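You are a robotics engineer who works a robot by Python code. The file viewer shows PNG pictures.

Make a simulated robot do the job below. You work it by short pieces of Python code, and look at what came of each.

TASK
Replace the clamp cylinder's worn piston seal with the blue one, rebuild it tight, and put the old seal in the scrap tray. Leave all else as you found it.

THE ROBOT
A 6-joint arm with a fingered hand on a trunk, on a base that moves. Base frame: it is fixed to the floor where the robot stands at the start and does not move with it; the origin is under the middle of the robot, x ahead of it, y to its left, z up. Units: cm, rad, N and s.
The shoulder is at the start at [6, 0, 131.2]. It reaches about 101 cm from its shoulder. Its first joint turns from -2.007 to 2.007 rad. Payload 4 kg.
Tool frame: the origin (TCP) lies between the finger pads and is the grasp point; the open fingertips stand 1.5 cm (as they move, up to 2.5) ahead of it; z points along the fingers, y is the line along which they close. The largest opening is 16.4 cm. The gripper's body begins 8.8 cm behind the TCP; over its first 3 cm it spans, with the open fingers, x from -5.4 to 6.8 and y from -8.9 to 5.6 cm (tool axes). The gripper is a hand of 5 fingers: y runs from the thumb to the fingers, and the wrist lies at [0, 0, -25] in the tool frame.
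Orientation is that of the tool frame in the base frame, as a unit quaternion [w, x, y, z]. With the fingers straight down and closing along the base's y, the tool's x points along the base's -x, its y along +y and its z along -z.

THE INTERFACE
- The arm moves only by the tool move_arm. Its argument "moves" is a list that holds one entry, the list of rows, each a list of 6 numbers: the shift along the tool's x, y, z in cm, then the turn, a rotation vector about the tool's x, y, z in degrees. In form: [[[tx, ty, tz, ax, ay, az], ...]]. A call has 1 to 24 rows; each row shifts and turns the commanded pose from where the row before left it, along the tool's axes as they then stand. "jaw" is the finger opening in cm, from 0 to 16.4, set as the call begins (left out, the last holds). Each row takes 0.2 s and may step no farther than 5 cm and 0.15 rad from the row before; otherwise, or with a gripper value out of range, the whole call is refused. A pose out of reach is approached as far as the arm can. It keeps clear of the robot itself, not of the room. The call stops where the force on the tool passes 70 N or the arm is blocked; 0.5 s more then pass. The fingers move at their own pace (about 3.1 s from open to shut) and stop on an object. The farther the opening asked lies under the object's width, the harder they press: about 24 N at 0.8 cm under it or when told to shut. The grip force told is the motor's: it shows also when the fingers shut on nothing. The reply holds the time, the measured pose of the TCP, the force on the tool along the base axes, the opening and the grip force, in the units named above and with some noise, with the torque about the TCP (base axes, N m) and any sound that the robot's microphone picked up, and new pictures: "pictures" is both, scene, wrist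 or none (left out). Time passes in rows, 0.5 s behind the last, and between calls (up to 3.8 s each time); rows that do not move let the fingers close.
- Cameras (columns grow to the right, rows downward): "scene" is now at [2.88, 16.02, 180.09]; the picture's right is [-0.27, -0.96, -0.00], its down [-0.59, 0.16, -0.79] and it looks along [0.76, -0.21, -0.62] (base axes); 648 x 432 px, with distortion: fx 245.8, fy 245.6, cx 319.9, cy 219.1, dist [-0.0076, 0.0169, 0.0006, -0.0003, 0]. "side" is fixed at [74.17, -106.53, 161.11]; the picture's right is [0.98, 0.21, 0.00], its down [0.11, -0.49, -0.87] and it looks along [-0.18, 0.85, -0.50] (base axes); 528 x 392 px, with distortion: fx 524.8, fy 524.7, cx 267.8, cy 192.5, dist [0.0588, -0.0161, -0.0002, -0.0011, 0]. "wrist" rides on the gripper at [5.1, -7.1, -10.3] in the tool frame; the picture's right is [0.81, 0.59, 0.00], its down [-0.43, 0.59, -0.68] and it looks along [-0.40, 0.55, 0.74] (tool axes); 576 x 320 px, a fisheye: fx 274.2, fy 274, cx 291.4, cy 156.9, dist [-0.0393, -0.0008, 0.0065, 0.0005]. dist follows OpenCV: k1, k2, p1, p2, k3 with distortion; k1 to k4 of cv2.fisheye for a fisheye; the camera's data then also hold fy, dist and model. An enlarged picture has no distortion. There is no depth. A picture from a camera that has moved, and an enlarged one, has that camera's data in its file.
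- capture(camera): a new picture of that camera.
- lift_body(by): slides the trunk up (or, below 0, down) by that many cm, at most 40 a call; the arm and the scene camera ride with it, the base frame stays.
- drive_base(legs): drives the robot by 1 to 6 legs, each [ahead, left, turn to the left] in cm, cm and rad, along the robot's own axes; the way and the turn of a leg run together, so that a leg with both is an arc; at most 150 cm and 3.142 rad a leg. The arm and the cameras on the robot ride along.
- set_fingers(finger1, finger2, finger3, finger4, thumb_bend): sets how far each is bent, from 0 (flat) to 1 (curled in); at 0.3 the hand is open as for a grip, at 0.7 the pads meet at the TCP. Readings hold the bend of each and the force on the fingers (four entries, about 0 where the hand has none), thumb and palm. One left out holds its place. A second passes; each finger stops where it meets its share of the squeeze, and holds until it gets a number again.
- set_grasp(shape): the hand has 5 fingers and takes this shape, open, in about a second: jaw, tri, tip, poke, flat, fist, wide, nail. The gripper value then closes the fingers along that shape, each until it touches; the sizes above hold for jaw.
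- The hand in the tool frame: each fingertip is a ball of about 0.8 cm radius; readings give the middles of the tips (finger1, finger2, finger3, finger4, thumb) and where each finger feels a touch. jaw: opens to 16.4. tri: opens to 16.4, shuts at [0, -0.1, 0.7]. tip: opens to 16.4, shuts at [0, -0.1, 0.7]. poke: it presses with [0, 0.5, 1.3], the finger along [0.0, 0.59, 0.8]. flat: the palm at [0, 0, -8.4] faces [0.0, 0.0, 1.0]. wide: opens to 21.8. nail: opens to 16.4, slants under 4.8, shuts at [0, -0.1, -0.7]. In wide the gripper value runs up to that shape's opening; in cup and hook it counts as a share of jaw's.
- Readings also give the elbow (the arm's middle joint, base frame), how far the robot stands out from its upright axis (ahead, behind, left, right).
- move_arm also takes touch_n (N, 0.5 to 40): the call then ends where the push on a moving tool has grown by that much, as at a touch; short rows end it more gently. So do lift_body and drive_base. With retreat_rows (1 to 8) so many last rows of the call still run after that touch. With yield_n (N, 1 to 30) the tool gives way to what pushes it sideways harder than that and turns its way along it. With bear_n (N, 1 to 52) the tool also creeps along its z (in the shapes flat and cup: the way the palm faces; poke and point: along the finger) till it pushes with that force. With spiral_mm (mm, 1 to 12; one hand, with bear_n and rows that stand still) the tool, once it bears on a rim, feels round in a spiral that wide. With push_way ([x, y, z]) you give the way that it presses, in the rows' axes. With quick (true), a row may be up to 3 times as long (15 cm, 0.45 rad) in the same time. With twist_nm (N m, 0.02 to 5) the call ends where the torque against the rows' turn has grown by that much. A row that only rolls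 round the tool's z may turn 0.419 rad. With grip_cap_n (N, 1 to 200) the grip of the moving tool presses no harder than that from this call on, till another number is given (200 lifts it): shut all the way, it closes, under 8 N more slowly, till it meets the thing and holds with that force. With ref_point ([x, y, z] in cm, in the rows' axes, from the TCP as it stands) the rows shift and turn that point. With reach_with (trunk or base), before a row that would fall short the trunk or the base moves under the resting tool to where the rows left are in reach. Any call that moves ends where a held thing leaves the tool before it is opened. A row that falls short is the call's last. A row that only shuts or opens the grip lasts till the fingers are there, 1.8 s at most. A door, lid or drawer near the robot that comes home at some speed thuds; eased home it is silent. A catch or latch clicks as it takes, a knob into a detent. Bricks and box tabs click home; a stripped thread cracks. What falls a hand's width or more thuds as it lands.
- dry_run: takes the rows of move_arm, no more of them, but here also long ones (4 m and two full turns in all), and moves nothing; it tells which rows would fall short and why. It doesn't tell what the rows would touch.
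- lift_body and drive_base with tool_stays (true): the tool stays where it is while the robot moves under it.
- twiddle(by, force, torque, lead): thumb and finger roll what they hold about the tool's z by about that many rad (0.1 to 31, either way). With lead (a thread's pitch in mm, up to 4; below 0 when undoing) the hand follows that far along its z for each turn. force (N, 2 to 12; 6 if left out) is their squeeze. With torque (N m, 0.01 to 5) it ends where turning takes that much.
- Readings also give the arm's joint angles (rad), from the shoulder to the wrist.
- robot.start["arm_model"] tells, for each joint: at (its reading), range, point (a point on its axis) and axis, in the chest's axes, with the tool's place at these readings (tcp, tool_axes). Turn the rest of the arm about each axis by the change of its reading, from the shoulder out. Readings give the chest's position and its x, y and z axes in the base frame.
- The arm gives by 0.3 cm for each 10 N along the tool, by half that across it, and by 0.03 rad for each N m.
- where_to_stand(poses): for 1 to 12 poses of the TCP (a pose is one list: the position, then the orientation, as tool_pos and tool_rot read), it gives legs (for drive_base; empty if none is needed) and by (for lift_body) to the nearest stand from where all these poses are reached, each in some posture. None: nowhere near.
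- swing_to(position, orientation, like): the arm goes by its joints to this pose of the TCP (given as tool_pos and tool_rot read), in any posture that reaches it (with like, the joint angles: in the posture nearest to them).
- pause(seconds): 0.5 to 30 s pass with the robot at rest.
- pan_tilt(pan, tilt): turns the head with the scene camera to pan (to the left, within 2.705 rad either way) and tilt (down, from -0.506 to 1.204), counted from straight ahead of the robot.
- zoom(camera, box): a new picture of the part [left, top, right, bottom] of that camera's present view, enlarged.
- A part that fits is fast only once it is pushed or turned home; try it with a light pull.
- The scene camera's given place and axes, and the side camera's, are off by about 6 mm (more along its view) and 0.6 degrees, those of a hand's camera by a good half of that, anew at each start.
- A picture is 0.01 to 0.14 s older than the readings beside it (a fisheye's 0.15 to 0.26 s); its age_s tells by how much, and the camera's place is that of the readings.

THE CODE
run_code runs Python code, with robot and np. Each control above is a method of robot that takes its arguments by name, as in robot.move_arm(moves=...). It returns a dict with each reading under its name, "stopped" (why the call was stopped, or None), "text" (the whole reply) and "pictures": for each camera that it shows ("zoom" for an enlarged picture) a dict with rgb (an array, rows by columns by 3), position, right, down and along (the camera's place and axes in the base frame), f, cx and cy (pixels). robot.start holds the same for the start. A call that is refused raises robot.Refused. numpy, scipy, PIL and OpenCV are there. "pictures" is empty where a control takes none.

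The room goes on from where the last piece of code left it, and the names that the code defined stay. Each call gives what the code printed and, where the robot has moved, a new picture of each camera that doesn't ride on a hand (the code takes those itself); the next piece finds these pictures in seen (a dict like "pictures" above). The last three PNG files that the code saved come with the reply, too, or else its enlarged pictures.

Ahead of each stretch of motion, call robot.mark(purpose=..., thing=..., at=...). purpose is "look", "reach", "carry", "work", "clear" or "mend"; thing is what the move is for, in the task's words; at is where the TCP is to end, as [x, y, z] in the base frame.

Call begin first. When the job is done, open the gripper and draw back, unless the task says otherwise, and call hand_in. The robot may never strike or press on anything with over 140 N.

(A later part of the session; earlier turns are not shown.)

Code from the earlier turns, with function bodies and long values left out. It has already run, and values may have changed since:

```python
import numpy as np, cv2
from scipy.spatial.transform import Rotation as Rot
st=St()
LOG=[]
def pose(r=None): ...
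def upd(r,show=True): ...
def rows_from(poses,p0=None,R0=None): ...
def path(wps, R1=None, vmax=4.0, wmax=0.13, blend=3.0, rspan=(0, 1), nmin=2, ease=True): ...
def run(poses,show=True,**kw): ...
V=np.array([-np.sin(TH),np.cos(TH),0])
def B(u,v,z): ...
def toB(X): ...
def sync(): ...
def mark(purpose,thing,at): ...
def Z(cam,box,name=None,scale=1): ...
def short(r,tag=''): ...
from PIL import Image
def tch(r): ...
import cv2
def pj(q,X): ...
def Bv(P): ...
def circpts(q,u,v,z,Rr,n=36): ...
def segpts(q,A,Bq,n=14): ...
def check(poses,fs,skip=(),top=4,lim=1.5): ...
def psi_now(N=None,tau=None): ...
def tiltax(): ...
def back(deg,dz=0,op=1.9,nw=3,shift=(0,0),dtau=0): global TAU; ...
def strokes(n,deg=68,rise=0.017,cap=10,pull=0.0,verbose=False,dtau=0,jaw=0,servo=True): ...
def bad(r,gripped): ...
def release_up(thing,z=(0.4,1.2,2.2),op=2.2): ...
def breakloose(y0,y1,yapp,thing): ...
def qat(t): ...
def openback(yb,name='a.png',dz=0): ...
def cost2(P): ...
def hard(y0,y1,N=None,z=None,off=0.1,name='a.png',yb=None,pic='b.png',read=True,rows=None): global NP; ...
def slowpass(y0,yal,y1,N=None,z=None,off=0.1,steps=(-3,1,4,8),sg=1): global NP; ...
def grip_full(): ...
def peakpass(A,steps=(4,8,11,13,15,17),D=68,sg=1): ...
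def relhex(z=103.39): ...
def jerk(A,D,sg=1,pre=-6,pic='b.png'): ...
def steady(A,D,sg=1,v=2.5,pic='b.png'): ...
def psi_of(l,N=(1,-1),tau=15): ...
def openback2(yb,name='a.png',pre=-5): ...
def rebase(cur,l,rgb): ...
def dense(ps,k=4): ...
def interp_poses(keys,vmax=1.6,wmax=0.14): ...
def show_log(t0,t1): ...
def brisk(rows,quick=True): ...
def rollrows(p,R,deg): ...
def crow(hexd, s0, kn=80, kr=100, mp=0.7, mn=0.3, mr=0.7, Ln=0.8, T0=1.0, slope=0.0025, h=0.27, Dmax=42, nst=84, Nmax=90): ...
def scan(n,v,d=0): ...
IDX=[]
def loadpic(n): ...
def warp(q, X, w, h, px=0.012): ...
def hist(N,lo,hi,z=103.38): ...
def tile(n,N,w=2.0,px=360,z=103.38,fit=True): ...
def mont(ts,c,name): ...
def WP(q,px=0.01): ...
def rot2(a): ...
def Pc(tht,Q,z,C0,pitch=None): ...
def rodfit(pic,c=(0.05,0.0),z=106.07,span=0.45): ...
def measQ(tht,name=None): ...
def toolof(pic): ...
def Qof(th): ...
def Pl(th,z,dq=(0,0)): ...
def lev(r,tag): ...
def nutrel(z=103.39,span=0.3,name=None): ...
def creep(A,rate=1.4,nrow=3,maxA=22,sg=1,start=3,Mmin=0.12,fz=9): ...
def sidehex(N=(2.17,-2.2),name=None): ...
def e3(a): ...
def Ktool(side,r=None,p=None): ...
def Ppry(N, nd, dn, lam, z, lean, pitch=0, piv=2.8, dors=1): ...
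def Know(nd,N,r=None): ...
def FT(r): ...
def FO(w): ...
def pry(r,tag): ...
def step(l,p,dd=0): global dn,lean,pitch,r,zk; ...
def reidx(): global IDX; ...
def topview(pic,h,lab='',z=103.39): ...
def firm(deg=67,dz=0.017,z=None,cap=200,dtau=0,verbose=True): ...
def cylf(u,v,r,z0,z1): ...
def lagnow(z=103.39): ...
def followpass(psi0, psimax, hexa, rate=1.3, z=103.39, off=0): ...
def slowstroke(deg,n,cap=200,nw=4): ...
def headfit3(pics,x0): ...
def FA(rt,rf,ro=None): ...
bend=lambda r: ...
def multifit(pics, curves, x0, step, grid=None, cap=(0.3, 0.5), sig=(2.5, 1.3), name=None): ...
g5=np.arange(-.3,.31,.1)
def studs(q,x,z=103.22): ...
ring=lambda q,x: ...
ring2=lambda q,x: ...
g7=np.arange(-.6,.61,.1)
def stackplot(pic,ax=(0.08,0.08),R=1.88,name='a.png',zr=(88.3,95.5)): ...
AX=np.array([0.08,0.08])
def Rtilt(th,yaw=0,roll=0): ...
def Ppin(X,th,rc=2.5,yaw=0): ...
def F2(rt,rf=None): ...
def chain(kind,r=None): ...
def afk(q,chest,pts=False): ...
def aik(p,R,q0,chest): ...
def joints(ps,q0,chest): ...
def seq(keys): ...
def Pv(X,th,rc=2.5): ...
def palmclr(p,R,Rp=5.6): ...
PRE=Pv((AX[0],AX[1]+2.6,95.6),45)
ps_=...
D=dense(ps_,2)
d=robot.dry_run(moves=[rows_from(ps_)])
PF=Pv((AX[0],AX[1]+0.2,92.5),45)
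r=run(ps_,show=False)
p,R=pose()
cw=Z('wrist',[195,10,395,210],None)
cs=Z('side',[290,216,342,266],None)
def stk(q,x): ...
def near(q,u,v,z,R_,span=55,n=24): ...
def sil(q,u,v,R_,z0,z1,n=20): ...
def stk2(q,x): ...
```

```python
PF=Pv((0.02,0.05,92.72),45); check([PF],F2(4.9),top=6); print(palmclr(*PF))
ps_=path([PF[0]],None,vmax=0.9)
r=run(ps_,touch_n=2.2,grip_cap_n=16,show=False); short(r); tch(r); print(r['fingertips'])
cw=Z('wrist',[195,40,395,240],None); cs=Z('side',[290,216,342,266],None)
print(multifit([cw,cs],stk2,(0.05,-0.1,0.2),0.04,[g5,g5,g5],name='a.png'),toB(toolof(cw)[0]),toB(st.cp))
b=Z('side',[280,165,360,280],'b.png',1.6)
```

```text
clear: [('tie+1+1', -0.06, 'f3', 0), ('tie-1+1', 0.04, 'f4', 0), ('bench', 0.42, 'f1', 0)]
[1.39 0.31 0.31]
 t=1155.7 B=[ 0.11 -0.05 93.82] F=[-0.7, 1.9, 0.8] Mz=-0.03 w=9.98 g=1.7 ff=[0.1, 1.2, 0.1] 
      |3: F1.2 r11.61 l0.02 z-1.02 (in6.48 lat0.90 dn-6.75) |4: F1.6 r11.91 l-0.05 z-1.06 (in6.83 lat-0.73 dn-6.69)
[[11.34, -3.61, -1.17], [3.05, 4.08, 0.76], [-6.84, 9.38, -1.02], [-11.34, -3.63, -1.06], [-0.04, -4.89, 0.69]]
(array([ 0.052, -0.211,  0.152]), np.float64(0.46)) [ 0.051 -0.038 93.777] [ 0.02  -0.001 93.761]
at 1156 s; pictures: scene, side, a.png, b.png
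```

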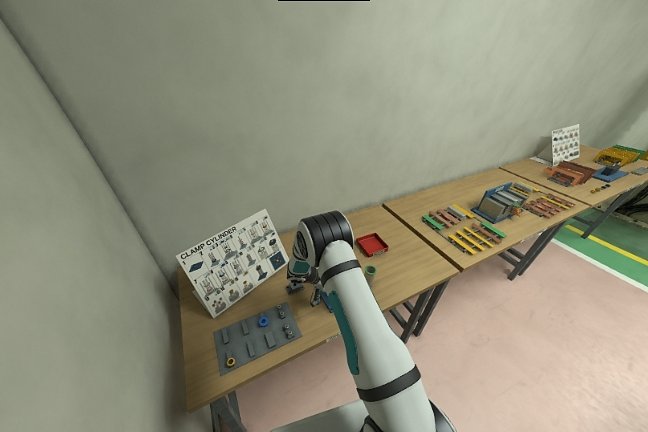

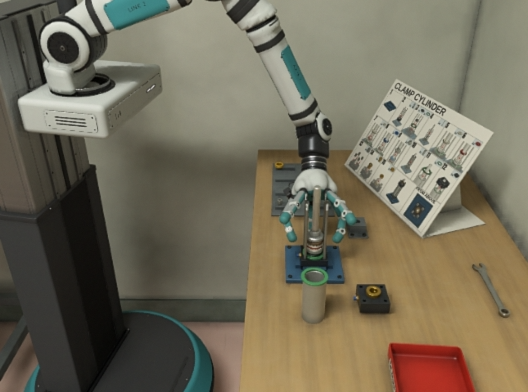

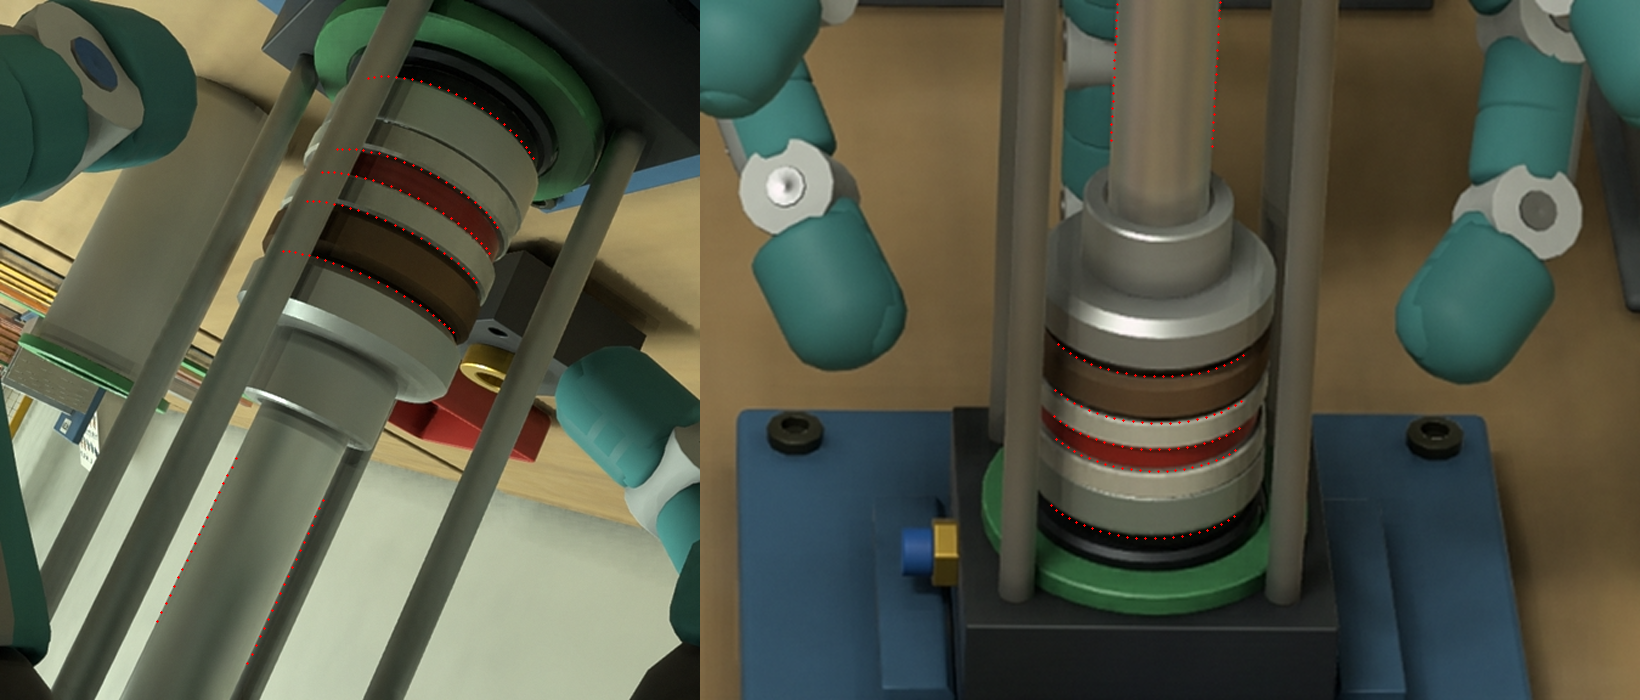

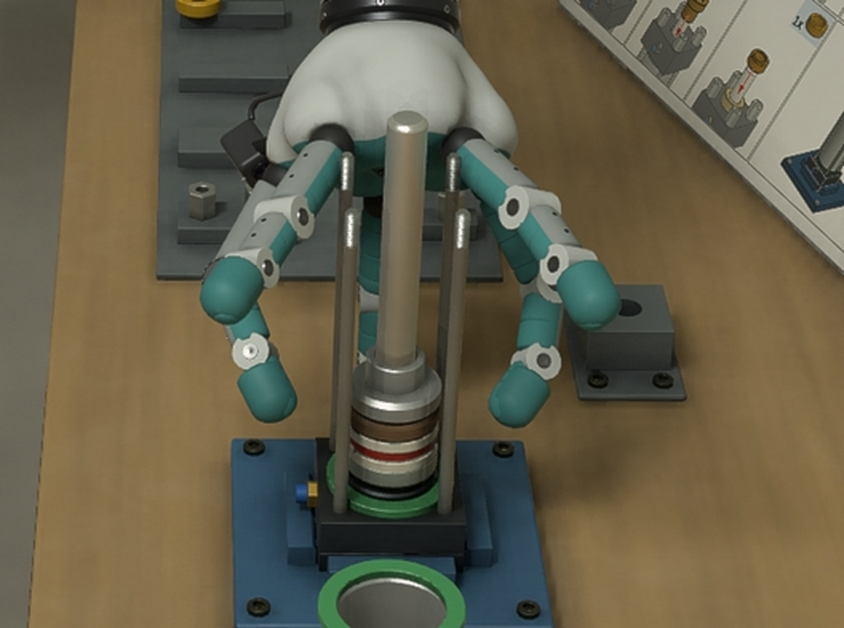

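```python
mark('work','worn piston seal with the upper piston half',st.cp)
r=upd(robot.set_fingers(finger2=bend(1.9),thumb_bend=bend(2.42)),False); short(r); print(r['fingertips'])
r=upd(robot.pause(seconds=1.4),False); short(r); tch(r); print(r['fingertips'],r['bend'])
cw=Z('wrist',[215,60,375,220],'a.png',1.5); cs=Z('side',[296,222,336,262],'b.png',1.5)
```

```text
t=1156.6 B=[ 0.1  -0.07 93.83] F=[-0.4, 1.7, 0.9] Mz=0.0 w=9.94 g=1.9 ff=[0.0, 1.3, 0.2] 
[[11.34, -3.61, -1.17], [2.36, 3.29, 0.98], [-6.96, 9.34, -0.96], [-11.34, -3.63, -1.06], [-0.01, -2.87, 0.72]]
 t=1158.0 B=[ 0.09 -0.08 93.82] F=[-0.6, 1.7, 0.0] Mz=0.0 w=9.93 g=2.2 ff=[0.0, 1.5, 0.1] 
      |3: F1.5 r11.59 l0.16 z-0.84 (in6.40 lat0.61 dn-7.09) |4: F1.6 r11.91 l-0.05 z-1.06 (in6.79 lat-0.73 dn-6.74)
[[11.34, -3.61, -1.17], [2.29, 3.19, 1.02], [-6.94, 9.28, -0.84], [-11.34, -3.63, -1.06], [0.04, -2.53, 0.7]] [0.0, 0.54, 0.09, 0.0, 0.62]
at 1158 s; pictures: scene, side, a.png, b.png
```

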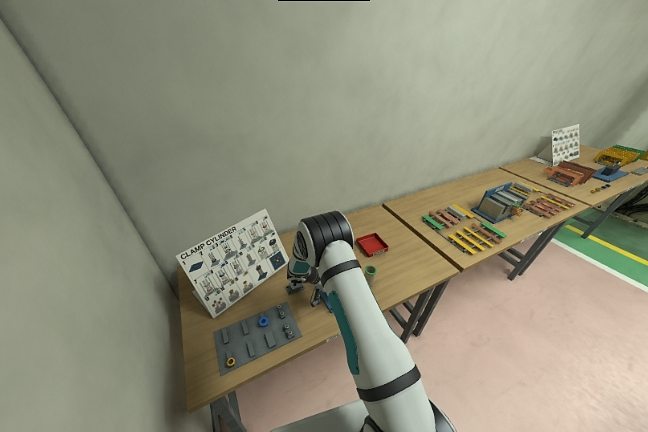

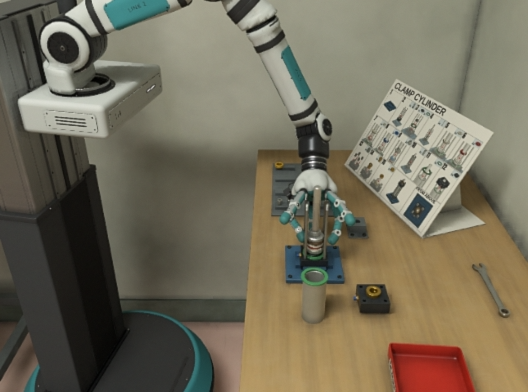

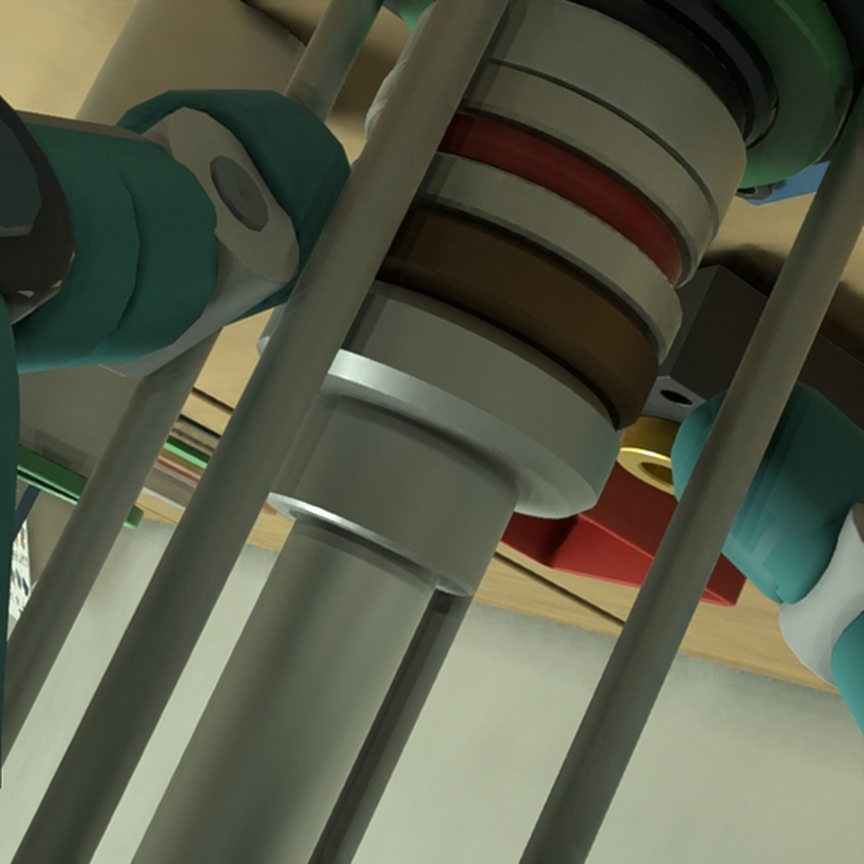

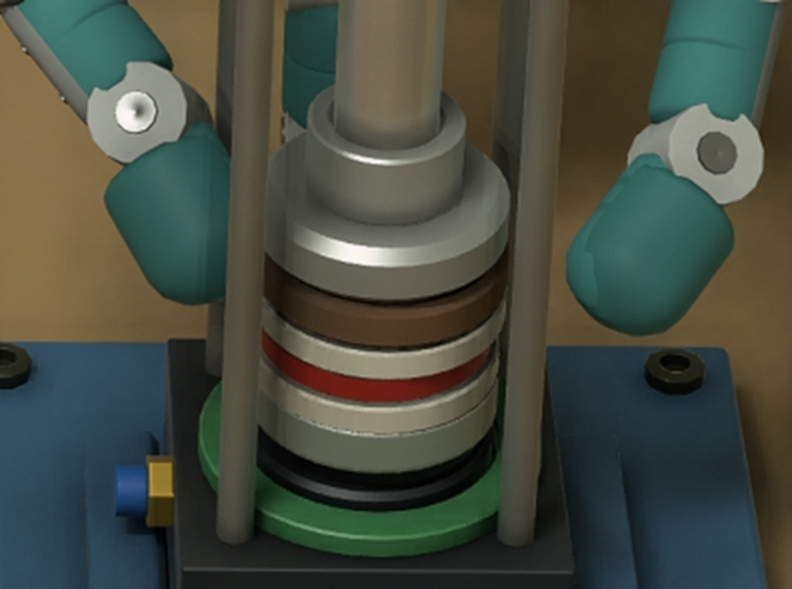

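```python
r=upd(robot.set_fingers(finger2=bend(1.9),finger3=0.2),False); short(r); tch(r); print(r['fingertips'],r['bend'])
print(r['text'][-600:])
cs=Z('side',[296,222,336,262],'b.png',1.5)
```

```text
t=1159.3 B=[ 0.13 -0.09 93.82] F=[0.2, 1.1, -1.0] Mz=0.0 w=9.93 g=2.9 ff=[1.8, 0.9, 1.0] 
      |2: F1.8 r2.51 l0.05 z0.77 (in0.44 lat-0.27 dn-0.06) |3: F0.9 r11.41 l0.08 z-0.86 (in6.24 lat0.72 dn-6.94) |4: F1.5 r11.65 l-0.03 z-0.80 (in6.49 lat-0.70 dn-7.01) |5: F1.0 r2.62 l0.04 z0.68 (in0.53 lat0.09 dn0.00)
[[11.34, -3.61, -1.17], [1.44, 2.06, 0.77], [-6.77, 9.19, -0.86], [-11.09, -3.57, -0.8], [0.04, -2.62, 0.68]] [0.0, 0.61, 0.1, 0.05, 0.62]
1.8, 0.9, 1.5, 1.0, 0.0]
fingertips: [[11.34, -3.61, -1.17], [1.44, 2.06, 0.77], [-6.77, 9.19, -0.86], [-11.09, -3.57, -0.8], [0.04, -2.62, 0.68]]
touch: [-, [1.4, 1.54, 0.71], [-3.68, 3.72, -7.8], [-5.13, -0.9, -7.81], [0.13, -2.09, 0.68]]
joint angles: [-0.136, 1.035, 0.0, 1.637, -1.197, 0.864, 1.253]
elbow: [38.04, 4.45, 145.71]
trunk travel left (down, up): [-84.0, 15.0]
robot x, y, heading: [0.07, 0.11, 0.001]
stands out: [72.4, 30.8, 30.8, 30.8]
chest position: [0.38, 0.15, 131.15]
chest axes: [[1.0, 0.0, -0.002], [0.0, 1.0, -0.0013], [0.002, 0.0013, 1.0]]
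head pan, tilt: [-0.271, 0.661]
at 1159 s; pictures: scene, side, b.png
```

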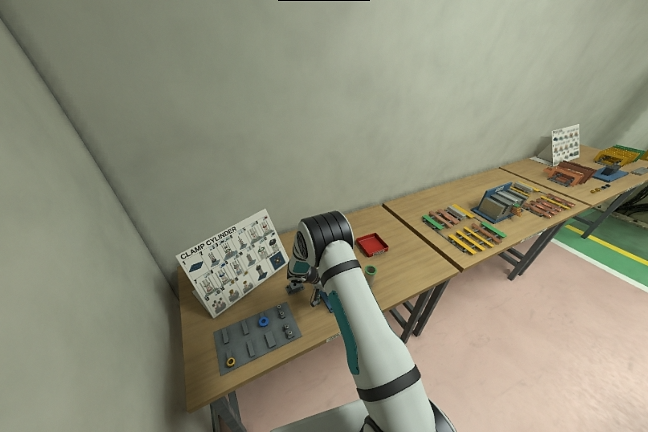

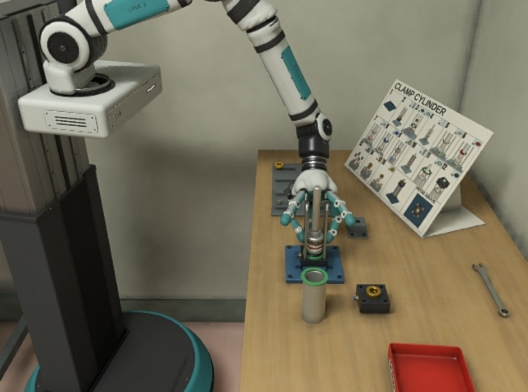

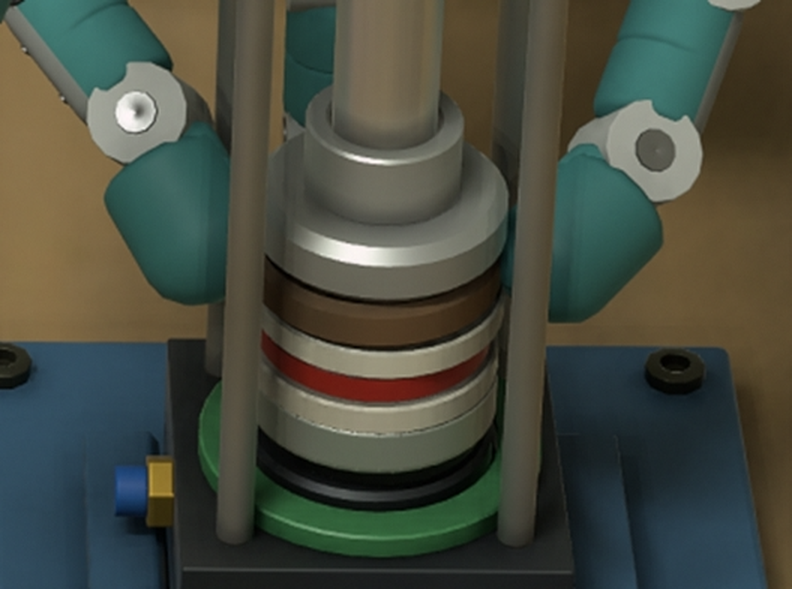

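```python
R0=st.cR.copy(); p0=st.cp.copy()
r=run([(p0+[0,0,z],R0) for z in (0,0.1,0.3,0.6,1.0)],touch_n=5,show=False); short(r); tch(r); print(r['fingertips'],r['bend'])
cw=Z('wrist',[215,40,375,200],'a.png',1.5); cs=Z('side',[296,222,336,262],'b.png',1.5)
```

```text
t=1160.8 B=[ 0.19 -0.03 94.7 ] F=[-0.3, 0.7, -0.8] Mz=-0.01 w=9.93 g=2.7 ff=[1.4, 0.6, 1.4] 
      |2: F1.4 r2.55 l-0.23 z0.84 (in0.49 lat-0.19 dn-0.19) |3: F0.6 r10.91 l0.01 z-0.38 (in5.99 lat0.64 dn-7.29) |4: F0.7 r11.75 l-0.11 z-1.01 (in6.74 lat-0.59 dn-6.57) |5: F1.4 r2.49 l0.04 z0.64 (in0.37 lat0.07 dn0.09)
[[11.34, -3.61, -1.17], [1.69, 1.93, 0.84], [-6.42, 8.82, -0.38], [-11.21, -3.53, -1.01], [0.04, -2.49, 0.64]] [0.0, 0.61, 0.15, 0.0, 0.62]
at 1161 s; pictures: scene, side, a.png, b.png
```

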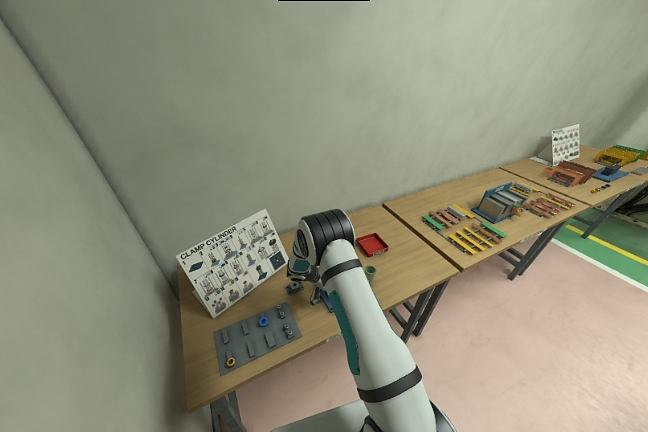

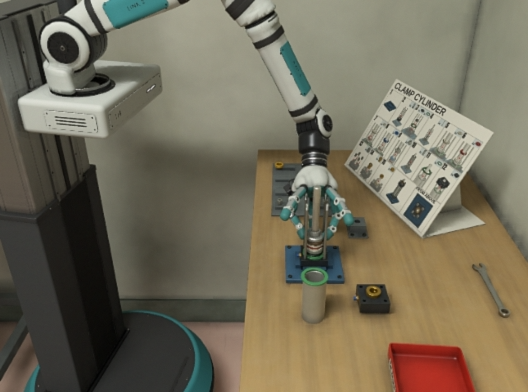

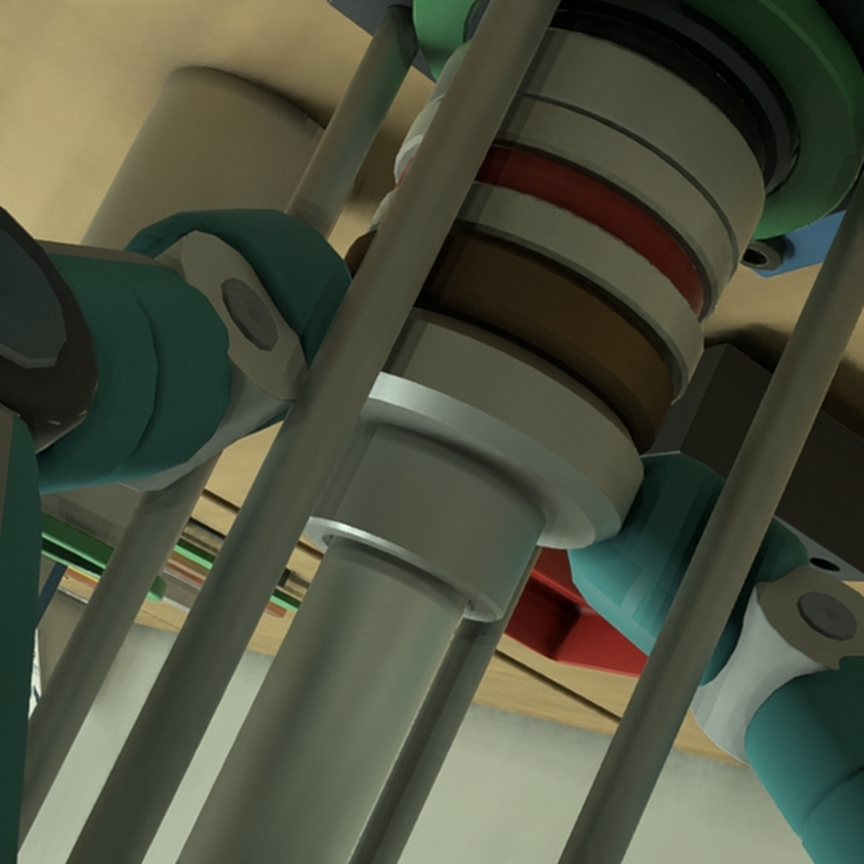

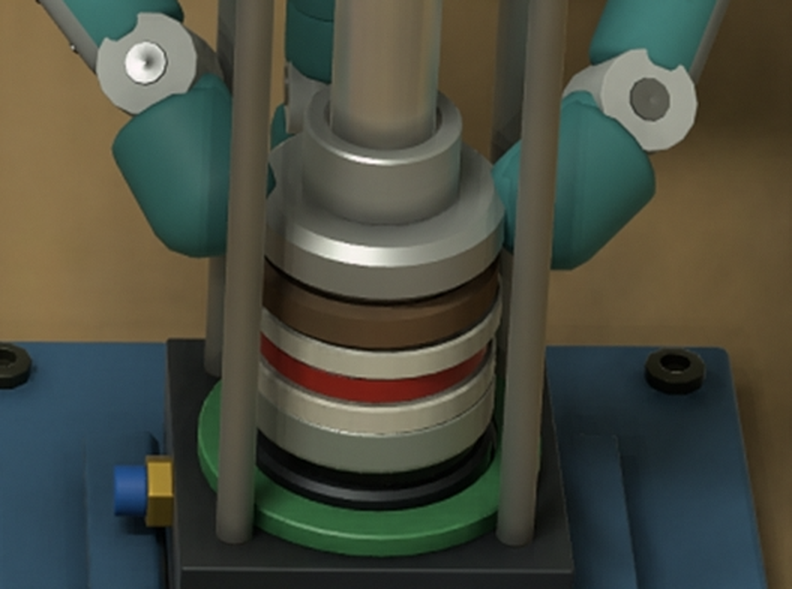

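```python
mark('mend','worn piston seal with the upper piston half',st.cp+[0,0,-1])
PF=Pv((0.0,0.02,92.66),46.3); check([PF],F2(2.5),skip=('stack',),top=4)
r=run(interp_poses([PF],vmax=0.4),grip_cap_n=32,show=False); short(r); tch(r)
r=upd(robot.set_fingers(finger2=bend(1.5),finger3=0.24,thumb_bend=bend(2.25)),False); short(r); tch(r); print(r['fingertips'],r['bend'])
cw=Z('wrist',[215,40,375,200],'a.png',1.5)
```

```text
clear: [('tie+1+1', 0.05, 'f3', 0), ('bench', 0.15, 'f1', 0), ('tie-1+1', 0.17, 'f4', 0), ('collar', 0.33, 'f2', 0)]
 t=1162.5 B=[ 0.19 -0.04 93.98] F=[-0.8, 0.7, 2.1] Mz=0.03 w=9.92 g=0.3 ff=[0.1, 0.4, 0.0] stopped in row 3: the held thing left the tool; the commanded pose is now the measured one
      |4: F0.7 r11.73 l-0.30 z-1.08 (in6.43 lat-0.61 dn-6.68)
 t=1163.7 B=[-0.01 -0.03 94.  ] F=[-1.8, 1.4, -0.8] Mz=0.0 w=9.94 g=5.3 ff=[4.0, 0.7, 4.9] 
      |2: F4.0 r2.44 l0.42 z1.14 (in0.49 lat-0.21 dn-0.17) |3: F0.7 r9.73 l-0.52 z0.29 (in4.57 lat1.23 dn-7.82) |5: F4.9 r2.41 l0.02 z0.62 (in0.52 lat0.08 dn0.11)
[[11.34, -3.61, -1.17], [1.09, 2.22, 1.14], [-5.3, 8.18, 0.29], [-11.25, -3.34, -1.08], [0.02, -2.41, 0.62]] [0.0, 0.6, 0.24, 0.0, 0.62]
at 1164 s; pictures: scene, side, a.png
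```

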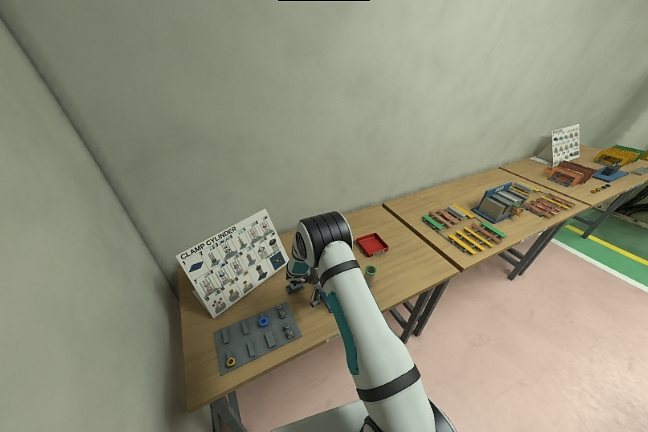

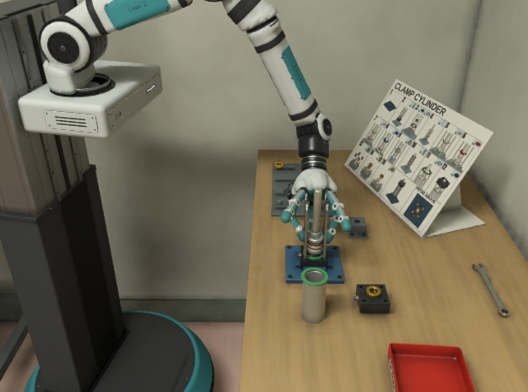

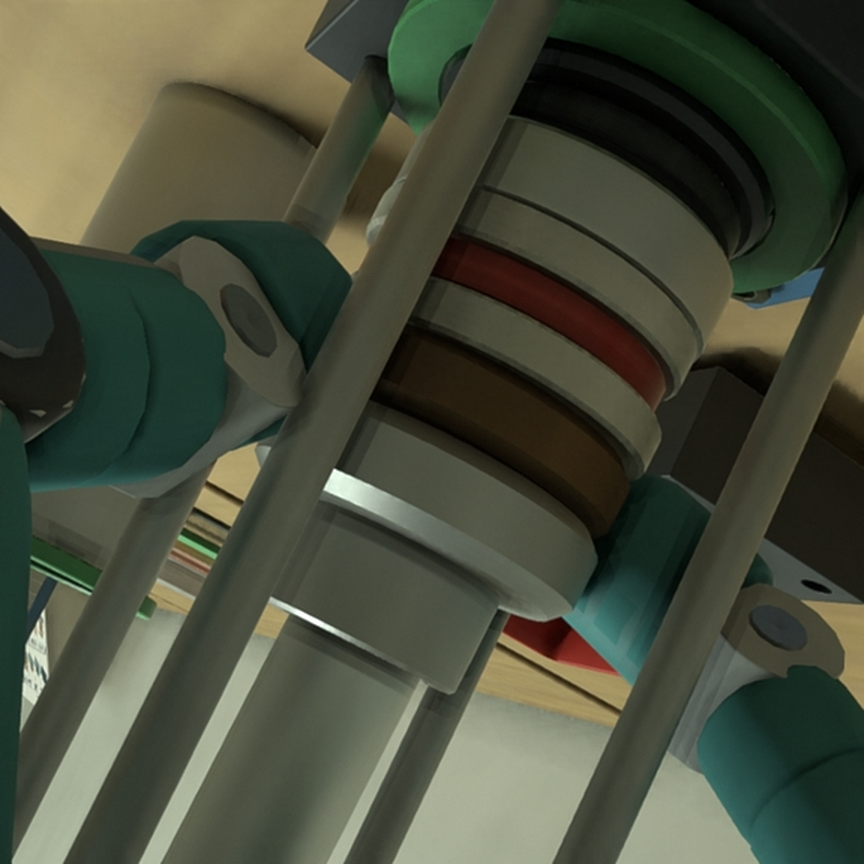

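```python
print(multifit([cw],lambda q,x:stk2(q,(0.05,x[0],x[1])),(-0.2,0.15),0.04,[g5,g5]),toB(toolof(cw)[0]))
mark('work','worn piston seal with the upper piston half',st.cp+[0,0,1])
sync(); R0=st.cR.copy(); p0=st.cp.copy()
for zz in ((0.15,0.35),(0.6,0.9)):
    r=run([(p0+[0,0,z],R0) for z in zz],show=False); short(r); tch(r)
    if r['stopped']: break
print(r['fingertips'],r['bend'])
cw=Z('wrist',[215,40,375,200],'a.png',1.5); cs=Z('side',[296,222,336,262],'b.png',1.5)
```

```text
(array([0.037, 0.551]), np.float64(0.328)) [ 0.046  0.164 93.977]
 t=1164.6 B=[ 0.22  0.08 94.27] F=[-1.1, 1.4, -3.0] Mz=0.0 w=9.94 g=3.5 ff=[2.4, 0.7, 2.8] 
      |2: F2.4 r2.05 l0.43 z0.94 (in0.39 lat-0.33 dn-0.08) |3: F0.7 r10.31 l0.82 z-0.14 (in5.12 lat0.13 dn-7.48) |4: F0.9 r11.73 l-0.43 z-0.97 (in6.53 lat-0.40 dn-6.70) |5: F2.8 r2.74 l-0.02 z0.89 (in0.46 lat0.02 dn-0.13)
 t=1165.7 B=[ 0.17 -0.   94.9 ] F=[1.1, 0.4, -1.5] Mz=0.02 w=9.92 g=1.6 ff=[1.6, 0.3, 1.2] 
      |2: F1.6 r2.13 l0.50 z0.97 (in0.43 lat-0.36 dn0.06) |3: F0.3 r9.96 l0.56 z0.15 (in4.98 lat0.11 dn-7.52) |5: F1.2 r2.83 l-0.01 z0.61 (in0.65 lat0.25 dn0.09)
[[11.34, -3.61, -1.17], [0.85, 2.02, 0.97], [-6.31, 7.73, 0.15], [-11.35, -3.26, -1.08], [-0.01, -2.83, 0.61]] [0.0, 0.62, 0.23, 0.0, 0.6]
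at 1167 s; pictures: scene, side, a.png, b.png
```

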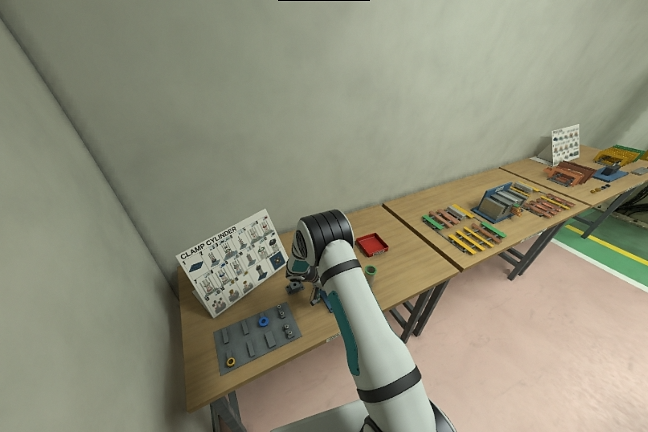

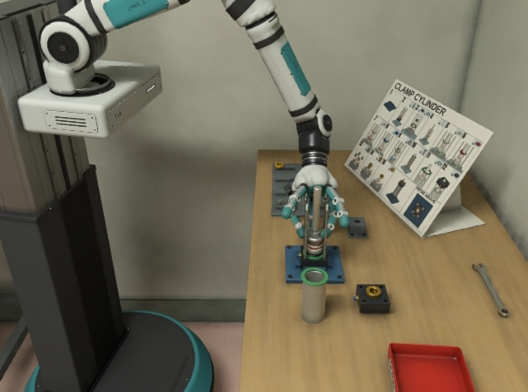

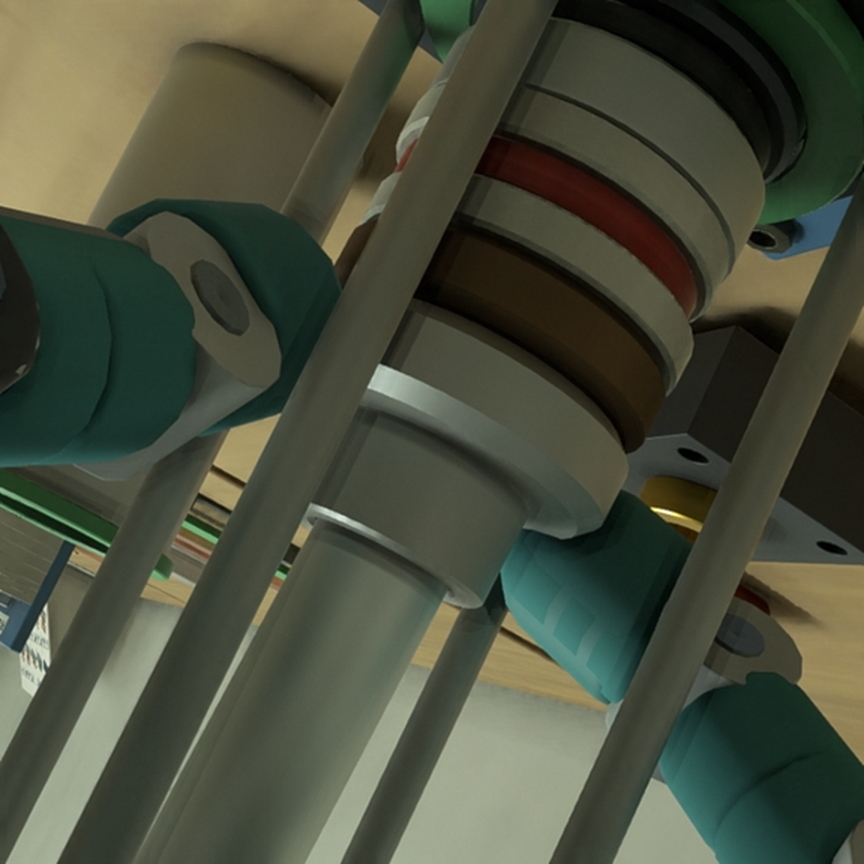

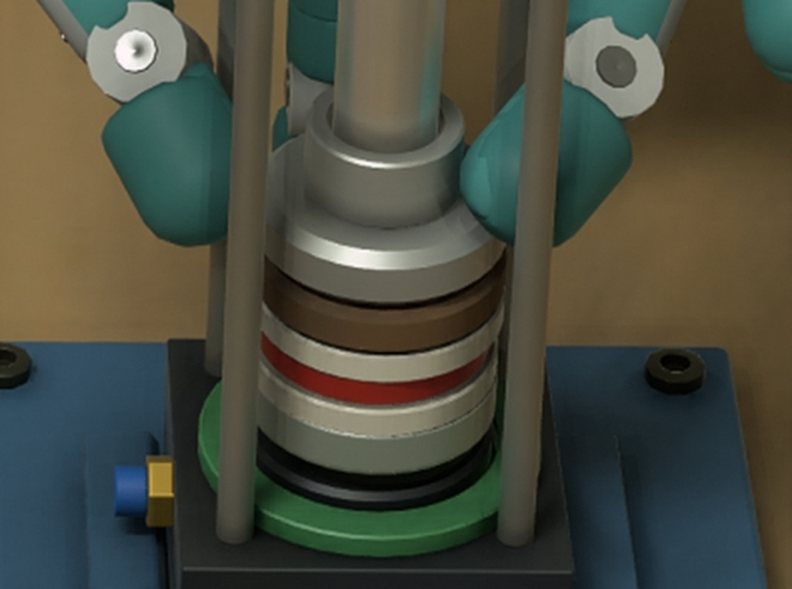

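```python
for i,e in enumerate(LOG):
    hs=[l for l in e['text'].split('\n') if l.startswith('heard') or 'sound' in l]
    if hs: print(i,e['time_s'],hs,e['force'],toB(e['tool_pos']).round(1))
print()
for e in LOG[:45]: print(e['time_s'],toB(e['tool_pos']).round(2),e['force'],e.get('shape'),e['grip_width'],e['grasp_force'],e['finger forces'],(e['stopped'] or '')[:60])
```

```text
16 22.0 ['heard: pop'] [2.4, 1.4, -0.6] [  0.6  -0.  104.8]

0.9 [-35.94 -20.14 107.23] [0.7, -0.6, -0.8] tip 16.4 0.1 [0.0, 0.0, 0.0, 0.0, 0.0, 0.1] 
4.2 [  0.85   1.31 111.04] [-0.6, 0.3, 0.4] tip 4.41 0.0 [0.1, 0.1, 0.0, 0.0, 0.0, 0.1] 
4.7 [  0.85   1.31 111.05] [0.0, -0.4, 0.5] tip 4.42 0.1 [0.0, 0.0, 0.0, 0.0, 0.0, 0.0] 
6.7 [  0.73   1.37 111.31] [-0.6, -0.4, 0.9] fingers 9.83 0.0 [0.1, 0.0, 0.0, 0.1, 0.0, 0.0] 
8.6 [  0.75  -0.08 104.2 ] [0.0, 0.4, -0.5] fingers 9.84 0.0 [0.0, 0.0, 0.0, 0.0, 0.0, 0.0] 
9.1 [  0.73  -0.07 104.2 ] [0.8, 0.4, 0.1] fingers 9.84 0.2 [0.1, 0.0, 0.0, 0.0, 0.0, 0.1] 
9.7 [  0.73   0.16 104.24] [0.6, 0.4, 0.1] fingers 9.84 0.1 [0.0, 0.1, 0.0, 0.0, 0.0, 0.0] 
10.9 [  0.72   0.11 104.22] [0.5, -1.3, 0.0] fingers 9.92 0.6 [0.0, 0.0, 0.0, 0.1, 1.1, 0.1] 
12.2 [  0.63   0.01 104.21] [1.2, -1.2, 1.3] fingers 10.04 0.6 [0.0, 0.4, 0.1, 0.1, 2.8, 0.1] 
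13.2 [  0.63  -0.03 104.23] [0.2, -2.7, 1.9] fingers 10.05 2.6 [0.0, 1.1, 0.0, 0.0, 4.4, 0.0] 
14.6 [  0.57  -0.03 105.46] [0.2, -1.6, -1.6] fingers 10.03 1.4 [0.1, 0.8, 0.0, 0.0, 2.1, 0.0] 
15.7 [  0.63   0.02 104.52] [1.8, -2.1, 2.5] fingers 10.03 1.7 [0.0, 1.2, 0.0, 0.0, 3.3, 0.0] 
16.7 [  0.61   0.1  104.33] [0.1, -0.5, 0.3] fingers 9.83 0.2 [0.0, 0.1, 0.0, 0.1, 0.0, 0.1] 
18.0 [  0.82   0.06 103.53] [-1.3, 1.8, 7.7] fingers 9.83 0.1 [0.0, 0.1, 0.1, 0.1, 0.1, 0.0] 
18.6 [  0.6    0.01 103.68] [0.4, 1.2, 2.0] fingers 9.83 0.0 [0.0, 0.0, 0.1, 0.0, 0.1, 0.0] 
19.9 [  0.69   0.1  103.78] [-0.1, 2.7, 4.0] fingers 9.94 3.0 [0.0, 3.8, 0.1, 0.0, 1.3, 0.0] 
22.0 [  0.62  -0.04 104.77] [2.4, 1.4, -0.6] fingers 9.89 3.8 [0.1, 4.4, 0.0, 0.0, 2.7, 0.1] stopped in row 8: the held thing left the tool; the commande
24.4 [  0.95   0.   108.2 ] [-0.3, 0.6, 0.4] fingers 10.02 3.1 [0.0, 3.3, 0.0, 0.0, 3.3, 0.0] 
28.8 [-5.85 47.26 89.15] [0.5, -0.6, -0.4] fingers 10.04 4.9 [0.0, 4.8, 0.0, 0.0, 5.2, 0.0] 
31.2 [-5.52 47.36 87.12] [-0.9, 1.2, 0.9] fingers 10.08 4.2 [0.0, 4.3, 0.0, 0.0, 2.6, 0.0] stopped in row 8: the force on the tool changed by as much a
32.5 [-5.48 47.32 87.11] [0.7, -0.4, 0.1] fingers 9.83 0.1 [0.0, 0.0, 0.0, 0.0, 0.1, 0.0] 
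36.7 [ -2.04   2.16 105.72] [0.2, -0.9, 0.0] tip 2.53 0.0 [0.1, 0.0, 0.0, 0.0, 0.0, 0.1] 
37.8 [ -2.1    2.21 103.72] [-0.3, 0.9, 0.6] tip 2.53 0.0 [0.0, 0.0, 0.0, 0.0, 0.1, 0.1] 
51.4 [ -1.84   2.   103.95] [1.3, 0.0, 0.0] tip 0.55 1.3 [0.1, 3.1, 1.0, 0.0, 2.9, 0.0] 
86.6 [ -1.99   2.09 105.57] [-0.7, 1.0, 0.6] tip 0.0 18.1 [0.0, 0.0, 0.0, 0.0, 0.1, 0.0] the grip shut on nothing
88.4 [ -2.     2.33 105.37] [0.2, 0.4, 0.5] tip 2.62 0.0 [0.1, 0.1, 0.1, 0.0, 0.1, 0.0] 
90.3 [ -2.03   2.39 103.68] [-1.7, 0.7, 1.5] tip 2.6 0.1 [0.1, 0.1, 2.0, 0.1, 0.1, 0.1] 
92.0 [ -2.02   2.48 103.74] [-4.0, 2.2, 3.5] tip 0.54 19.3 [0.1, 5.2, 7.5, 0.1, 11.2, 0.0] 
93.1 [ -1.99   2.49 103.57] [-0.5, 2.5, 1.8] tip 0.0 20.7 [0.0, 0.0, 0.0, 0.0, 0.1, 0.0] stopped in row 3: the held thing left the tool; the commande
104.1 [ -2.48   5.03 103.51] [0.6, -0.2, 0.2] tip 0.0 24.0 [0.0, 0.0, 0.0, 0.0, 0.0, 0.1] 
108.3 [ -2.47   5.03 103.51] [0.5, -0.1, 0.2] fingers 6.7 0.1 [0.1, 0.0, 0.0, 0.0, 0.1, 0.0] 
112.0 [  0.91   0.14 104.84] [-0.2, -0.4, -0.3] fingers 2.85 0.1 [0.0, 0.0, 0.1, 0.1, 0.0, 0.0] 
113.2 [  1.08   0.17 103.69] [0.1, 0.3, 0.7] fingers 2.84 0.1 [0.0, 0.1, 0.0, 0.1, 0.0, 0.0] 
114.6 [  1.11   0.16 103.72] [0.1, -0.8, 1.8] fingers 1.61 1.2 [0.0, 1.4, 0.0, 0.0, 1.6, 0.0] 
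116.5 [  1.     0.19 104.61] [0.9, -0.3, 0.2] fingers 1.55 0.0 [0.0, 0.0, 0.1, 0.0, 0.1, 0.0] stopped in row 7: the held thing left the tool; the commande
118.0 [  1.15   0.1  104.39] [-0.9, -0.2, 0.2] fingers 2.41 0.0 [0.0, 0.0, 0.0, 0.0, 0.1, 0.1] 
119.3 [  1.14  -0.   103.63] [-2.2, -0.6, 12.9] fingers 2.43 0.5 [0.2, 1.0, 0.0, 0.0, 0.4, 0.1] 
120.6 [  1.19  -0.22 104.06] [-2.0, -4.8, 38.8] fingers 1.1 4.2 [3.2, 3.5, 0.1, 0.1, 2.4, 0.0] 
122.2 [  1.17  -0.11 104.11] [-2.0, -4.1, 21.2] fingers 1.02 20.1 [7.9, 8.2, 0.0, 0.0, 23.5, 0.1] 
123.5 [  1.2    0.11 103.49] [0.3, 1.3, 12.0] fingers 3.41 1.1 [0.1, 1.7, 0.0, 0.1, 0.2, 0.0] 
125.0 [  1.09  -0.04 107.77] [0.2, -0.2, 0.2] fingers 3.4 0.1 [0.1, 0.0, 0.0, 0.1, 0.1, 0.0] 
127.2 [  2.16   2.23 105.15] [0.8, -0.1, -0.5] tip 2.5 4.3 [0.0, 0.1, 0.0, 0.0, 0.0, 0.0] 
128.3 [  2.26   2.18 103.82] [-0.1, 1.1, -0.2] tip 2.15 0.0 [0.0, 0.0, 0.0, 0.1, 0.0, 0.0] 
130.1 [  2.23   2.16 103.82] [0.2, -0.7, -0.1] tip 0.61 7.7 [0.0, 2.8, 4.6, 0.0, 6.5, 0.0] 
131.2 [  2.4    2.15 103.7 ] [1.6, -0.5, -0.4] tip 0.61 7.2 [0.0, 3.8, 3.2, 0.0, 6.2, 0.0]
at 1167 s; pictures: none, as the robot has not moved
```

```python
reidx(); L=[x[0] for x in IDX if x[1]=='wrist'][-6:]; ts=[]
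def bot(q,x): return [near(q,x[0],x[1],88.95+x[2],2.62,50),near(q,x[0],x[1],88.55+x[2],2.65,50)]+sil(q,x[0]-2.16,x[1]+2.16,0.3,89.5,93,10)+sil(q,x[0]+2.16,x[1]+2.16,0.3,89.5,93,10)
def pis(q,x): return [near(q,x[0],x[1],z+x[2],R_,45) for z,R_ in ((89.5,1.86),(90.8,1.8),(91.27,1.86),(91.8,1.87),(92.7,1.86))]+sil(q,x[0],x[1],0.8,95.5,97,10)+sil(q,x[0],x[1],1.86,89.9,90.3,4)
for n in L:
    pic=loadpic(n); a_=multifit([pic],bot,(0.05,0,0.1),0.04,[g5,g7,g5],name='t.png'); i1=np.array(Image.open('t.png')); b_=multifit([pic],pis,(0.05,-0.1,0.2),0.04,[g5,g5,g7],name='t.png'); i2=np.array(Image.open('t.png'))
    print(n,toB(toolof(pic)[0]).round(2),'cap',a_,'piston',b_,'diff',(b_[0]-a_[0]).round(2)); m=(i1[...,0]==255)&(i1[...,1]==0); i2[m]=(0,255,255); ts.append(cv2.resize(i2,(500,500),interpolation=cv2.INTER_AREA))
mont(ts,3,'a.png')
```

```text
1444 [ 0.14  2.53 96.61] cap (array([ 0.127, -0.36 ,  0.063]), np.float64(0.436)) piston (array([ 0.132, -0.365,  0.177]), np.float64(0.476)) diff [ 0.01 -0.01  0.11]
1449 [ 0.05 -0.04 93.78] cap (array([ 0.073, -0.292,  0.005]), np.float64(0.391)) piston (array([ 0.108, -0.299,  0.118]), np.float64(0.459)) diff [ 0.04 -0.01  0.11]
1455 [ 0.04 -0.06 93.78] cap (array([ 0.162, -0.306,  0.513]), np.float64(0.202)) piston (array([ 0.087, -0.048,  0.275]), np.float64(0.435)) diff [-0.08  0.26 -0.24]
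1462 [-0.08 -0.05 94.72] cap (array([ 0.006, -0.323,  0.471]), np.float64(0.235)) piston (array([-0.137, -0.06 ,  0.258]), np.float64(0.439)) diff [-0.14  0.26 -0.21]
1467 [ 0.05  0.16 93.98] cap (array([ 0.072, -0.058,  0.17 ]), np.float64(0.329)) piston (array([-0.059,  0.076,  0.551]), np.float64(0.401)) diff [-0.13  0.13  0.38]
1471 [ 0.11  0.06 94.83] cap (array([ 0.074, -0.094,  0.467]), np.float64(0.198)) piston (array([-0.097,  0.205,  0.489]), np.float64(0.37)) diff [-0.17  0.3   0.02]
at 1167 s; pictures: t.png, a.png
```

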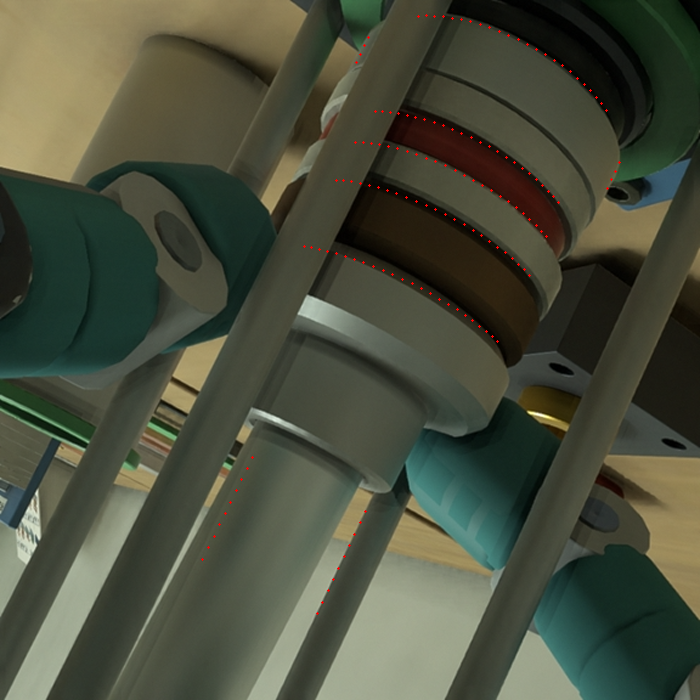

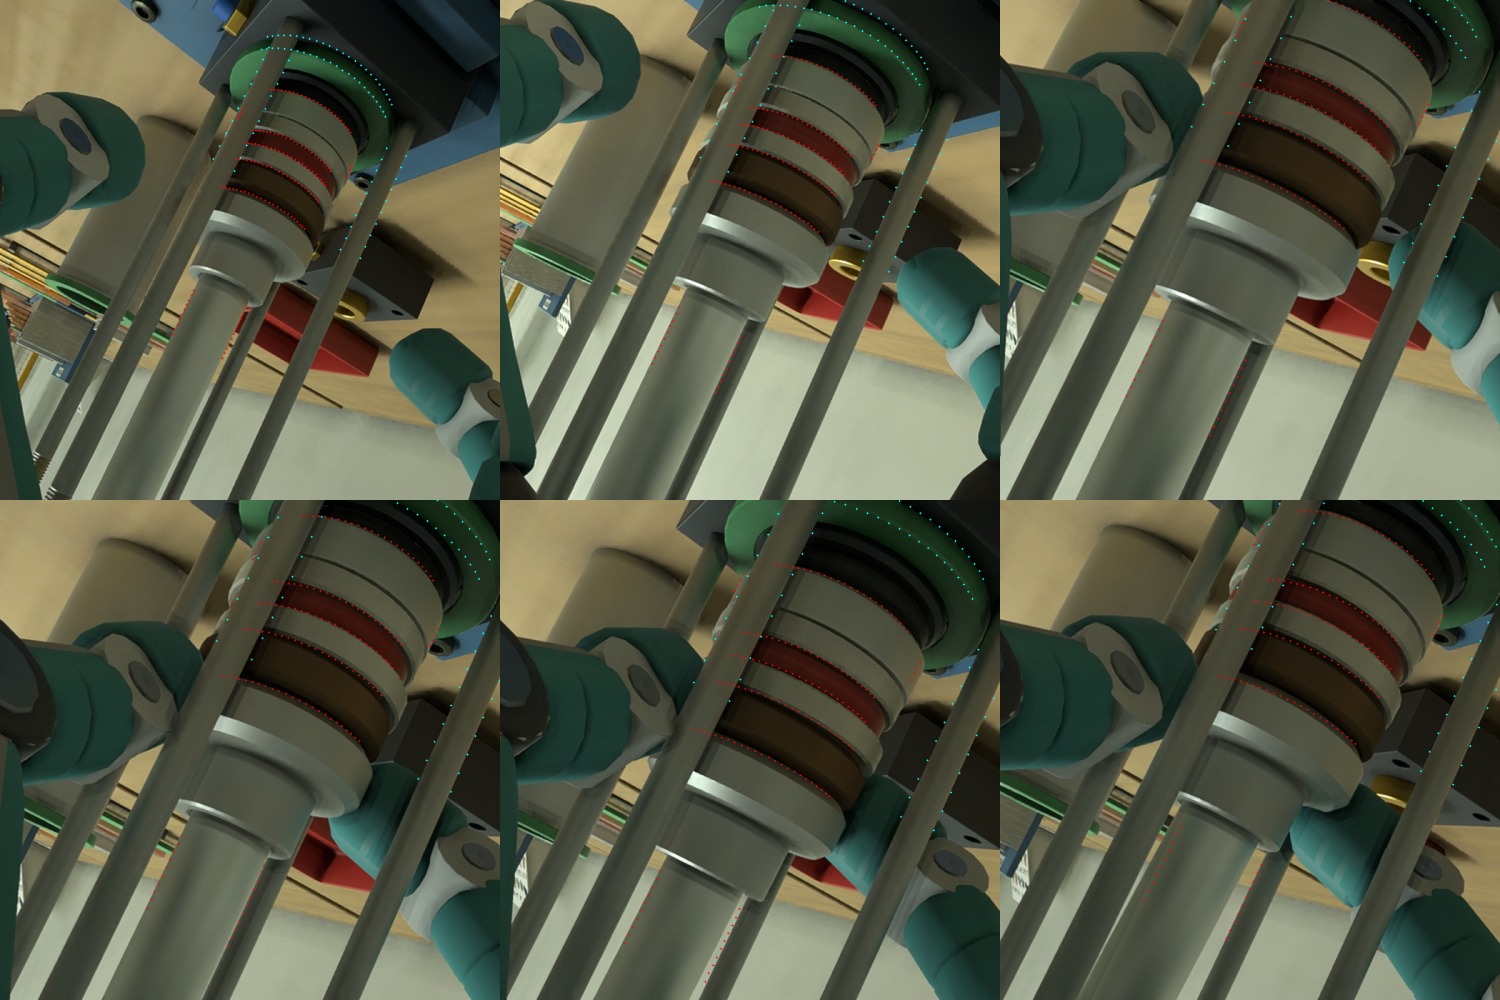

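```python
p=robot.capture(camera='scene')['pictures']['scene']
a=Z('scene',[196,246,244,294],'a.png',1.6)
b=Z('scene',[222,222,276,270],'b.png',1.6)
c=Z('side',[362,118,412,165],'c.png',1.8)
```

```text
at 1167 s; pictures: a.png, b.png, c.png
```

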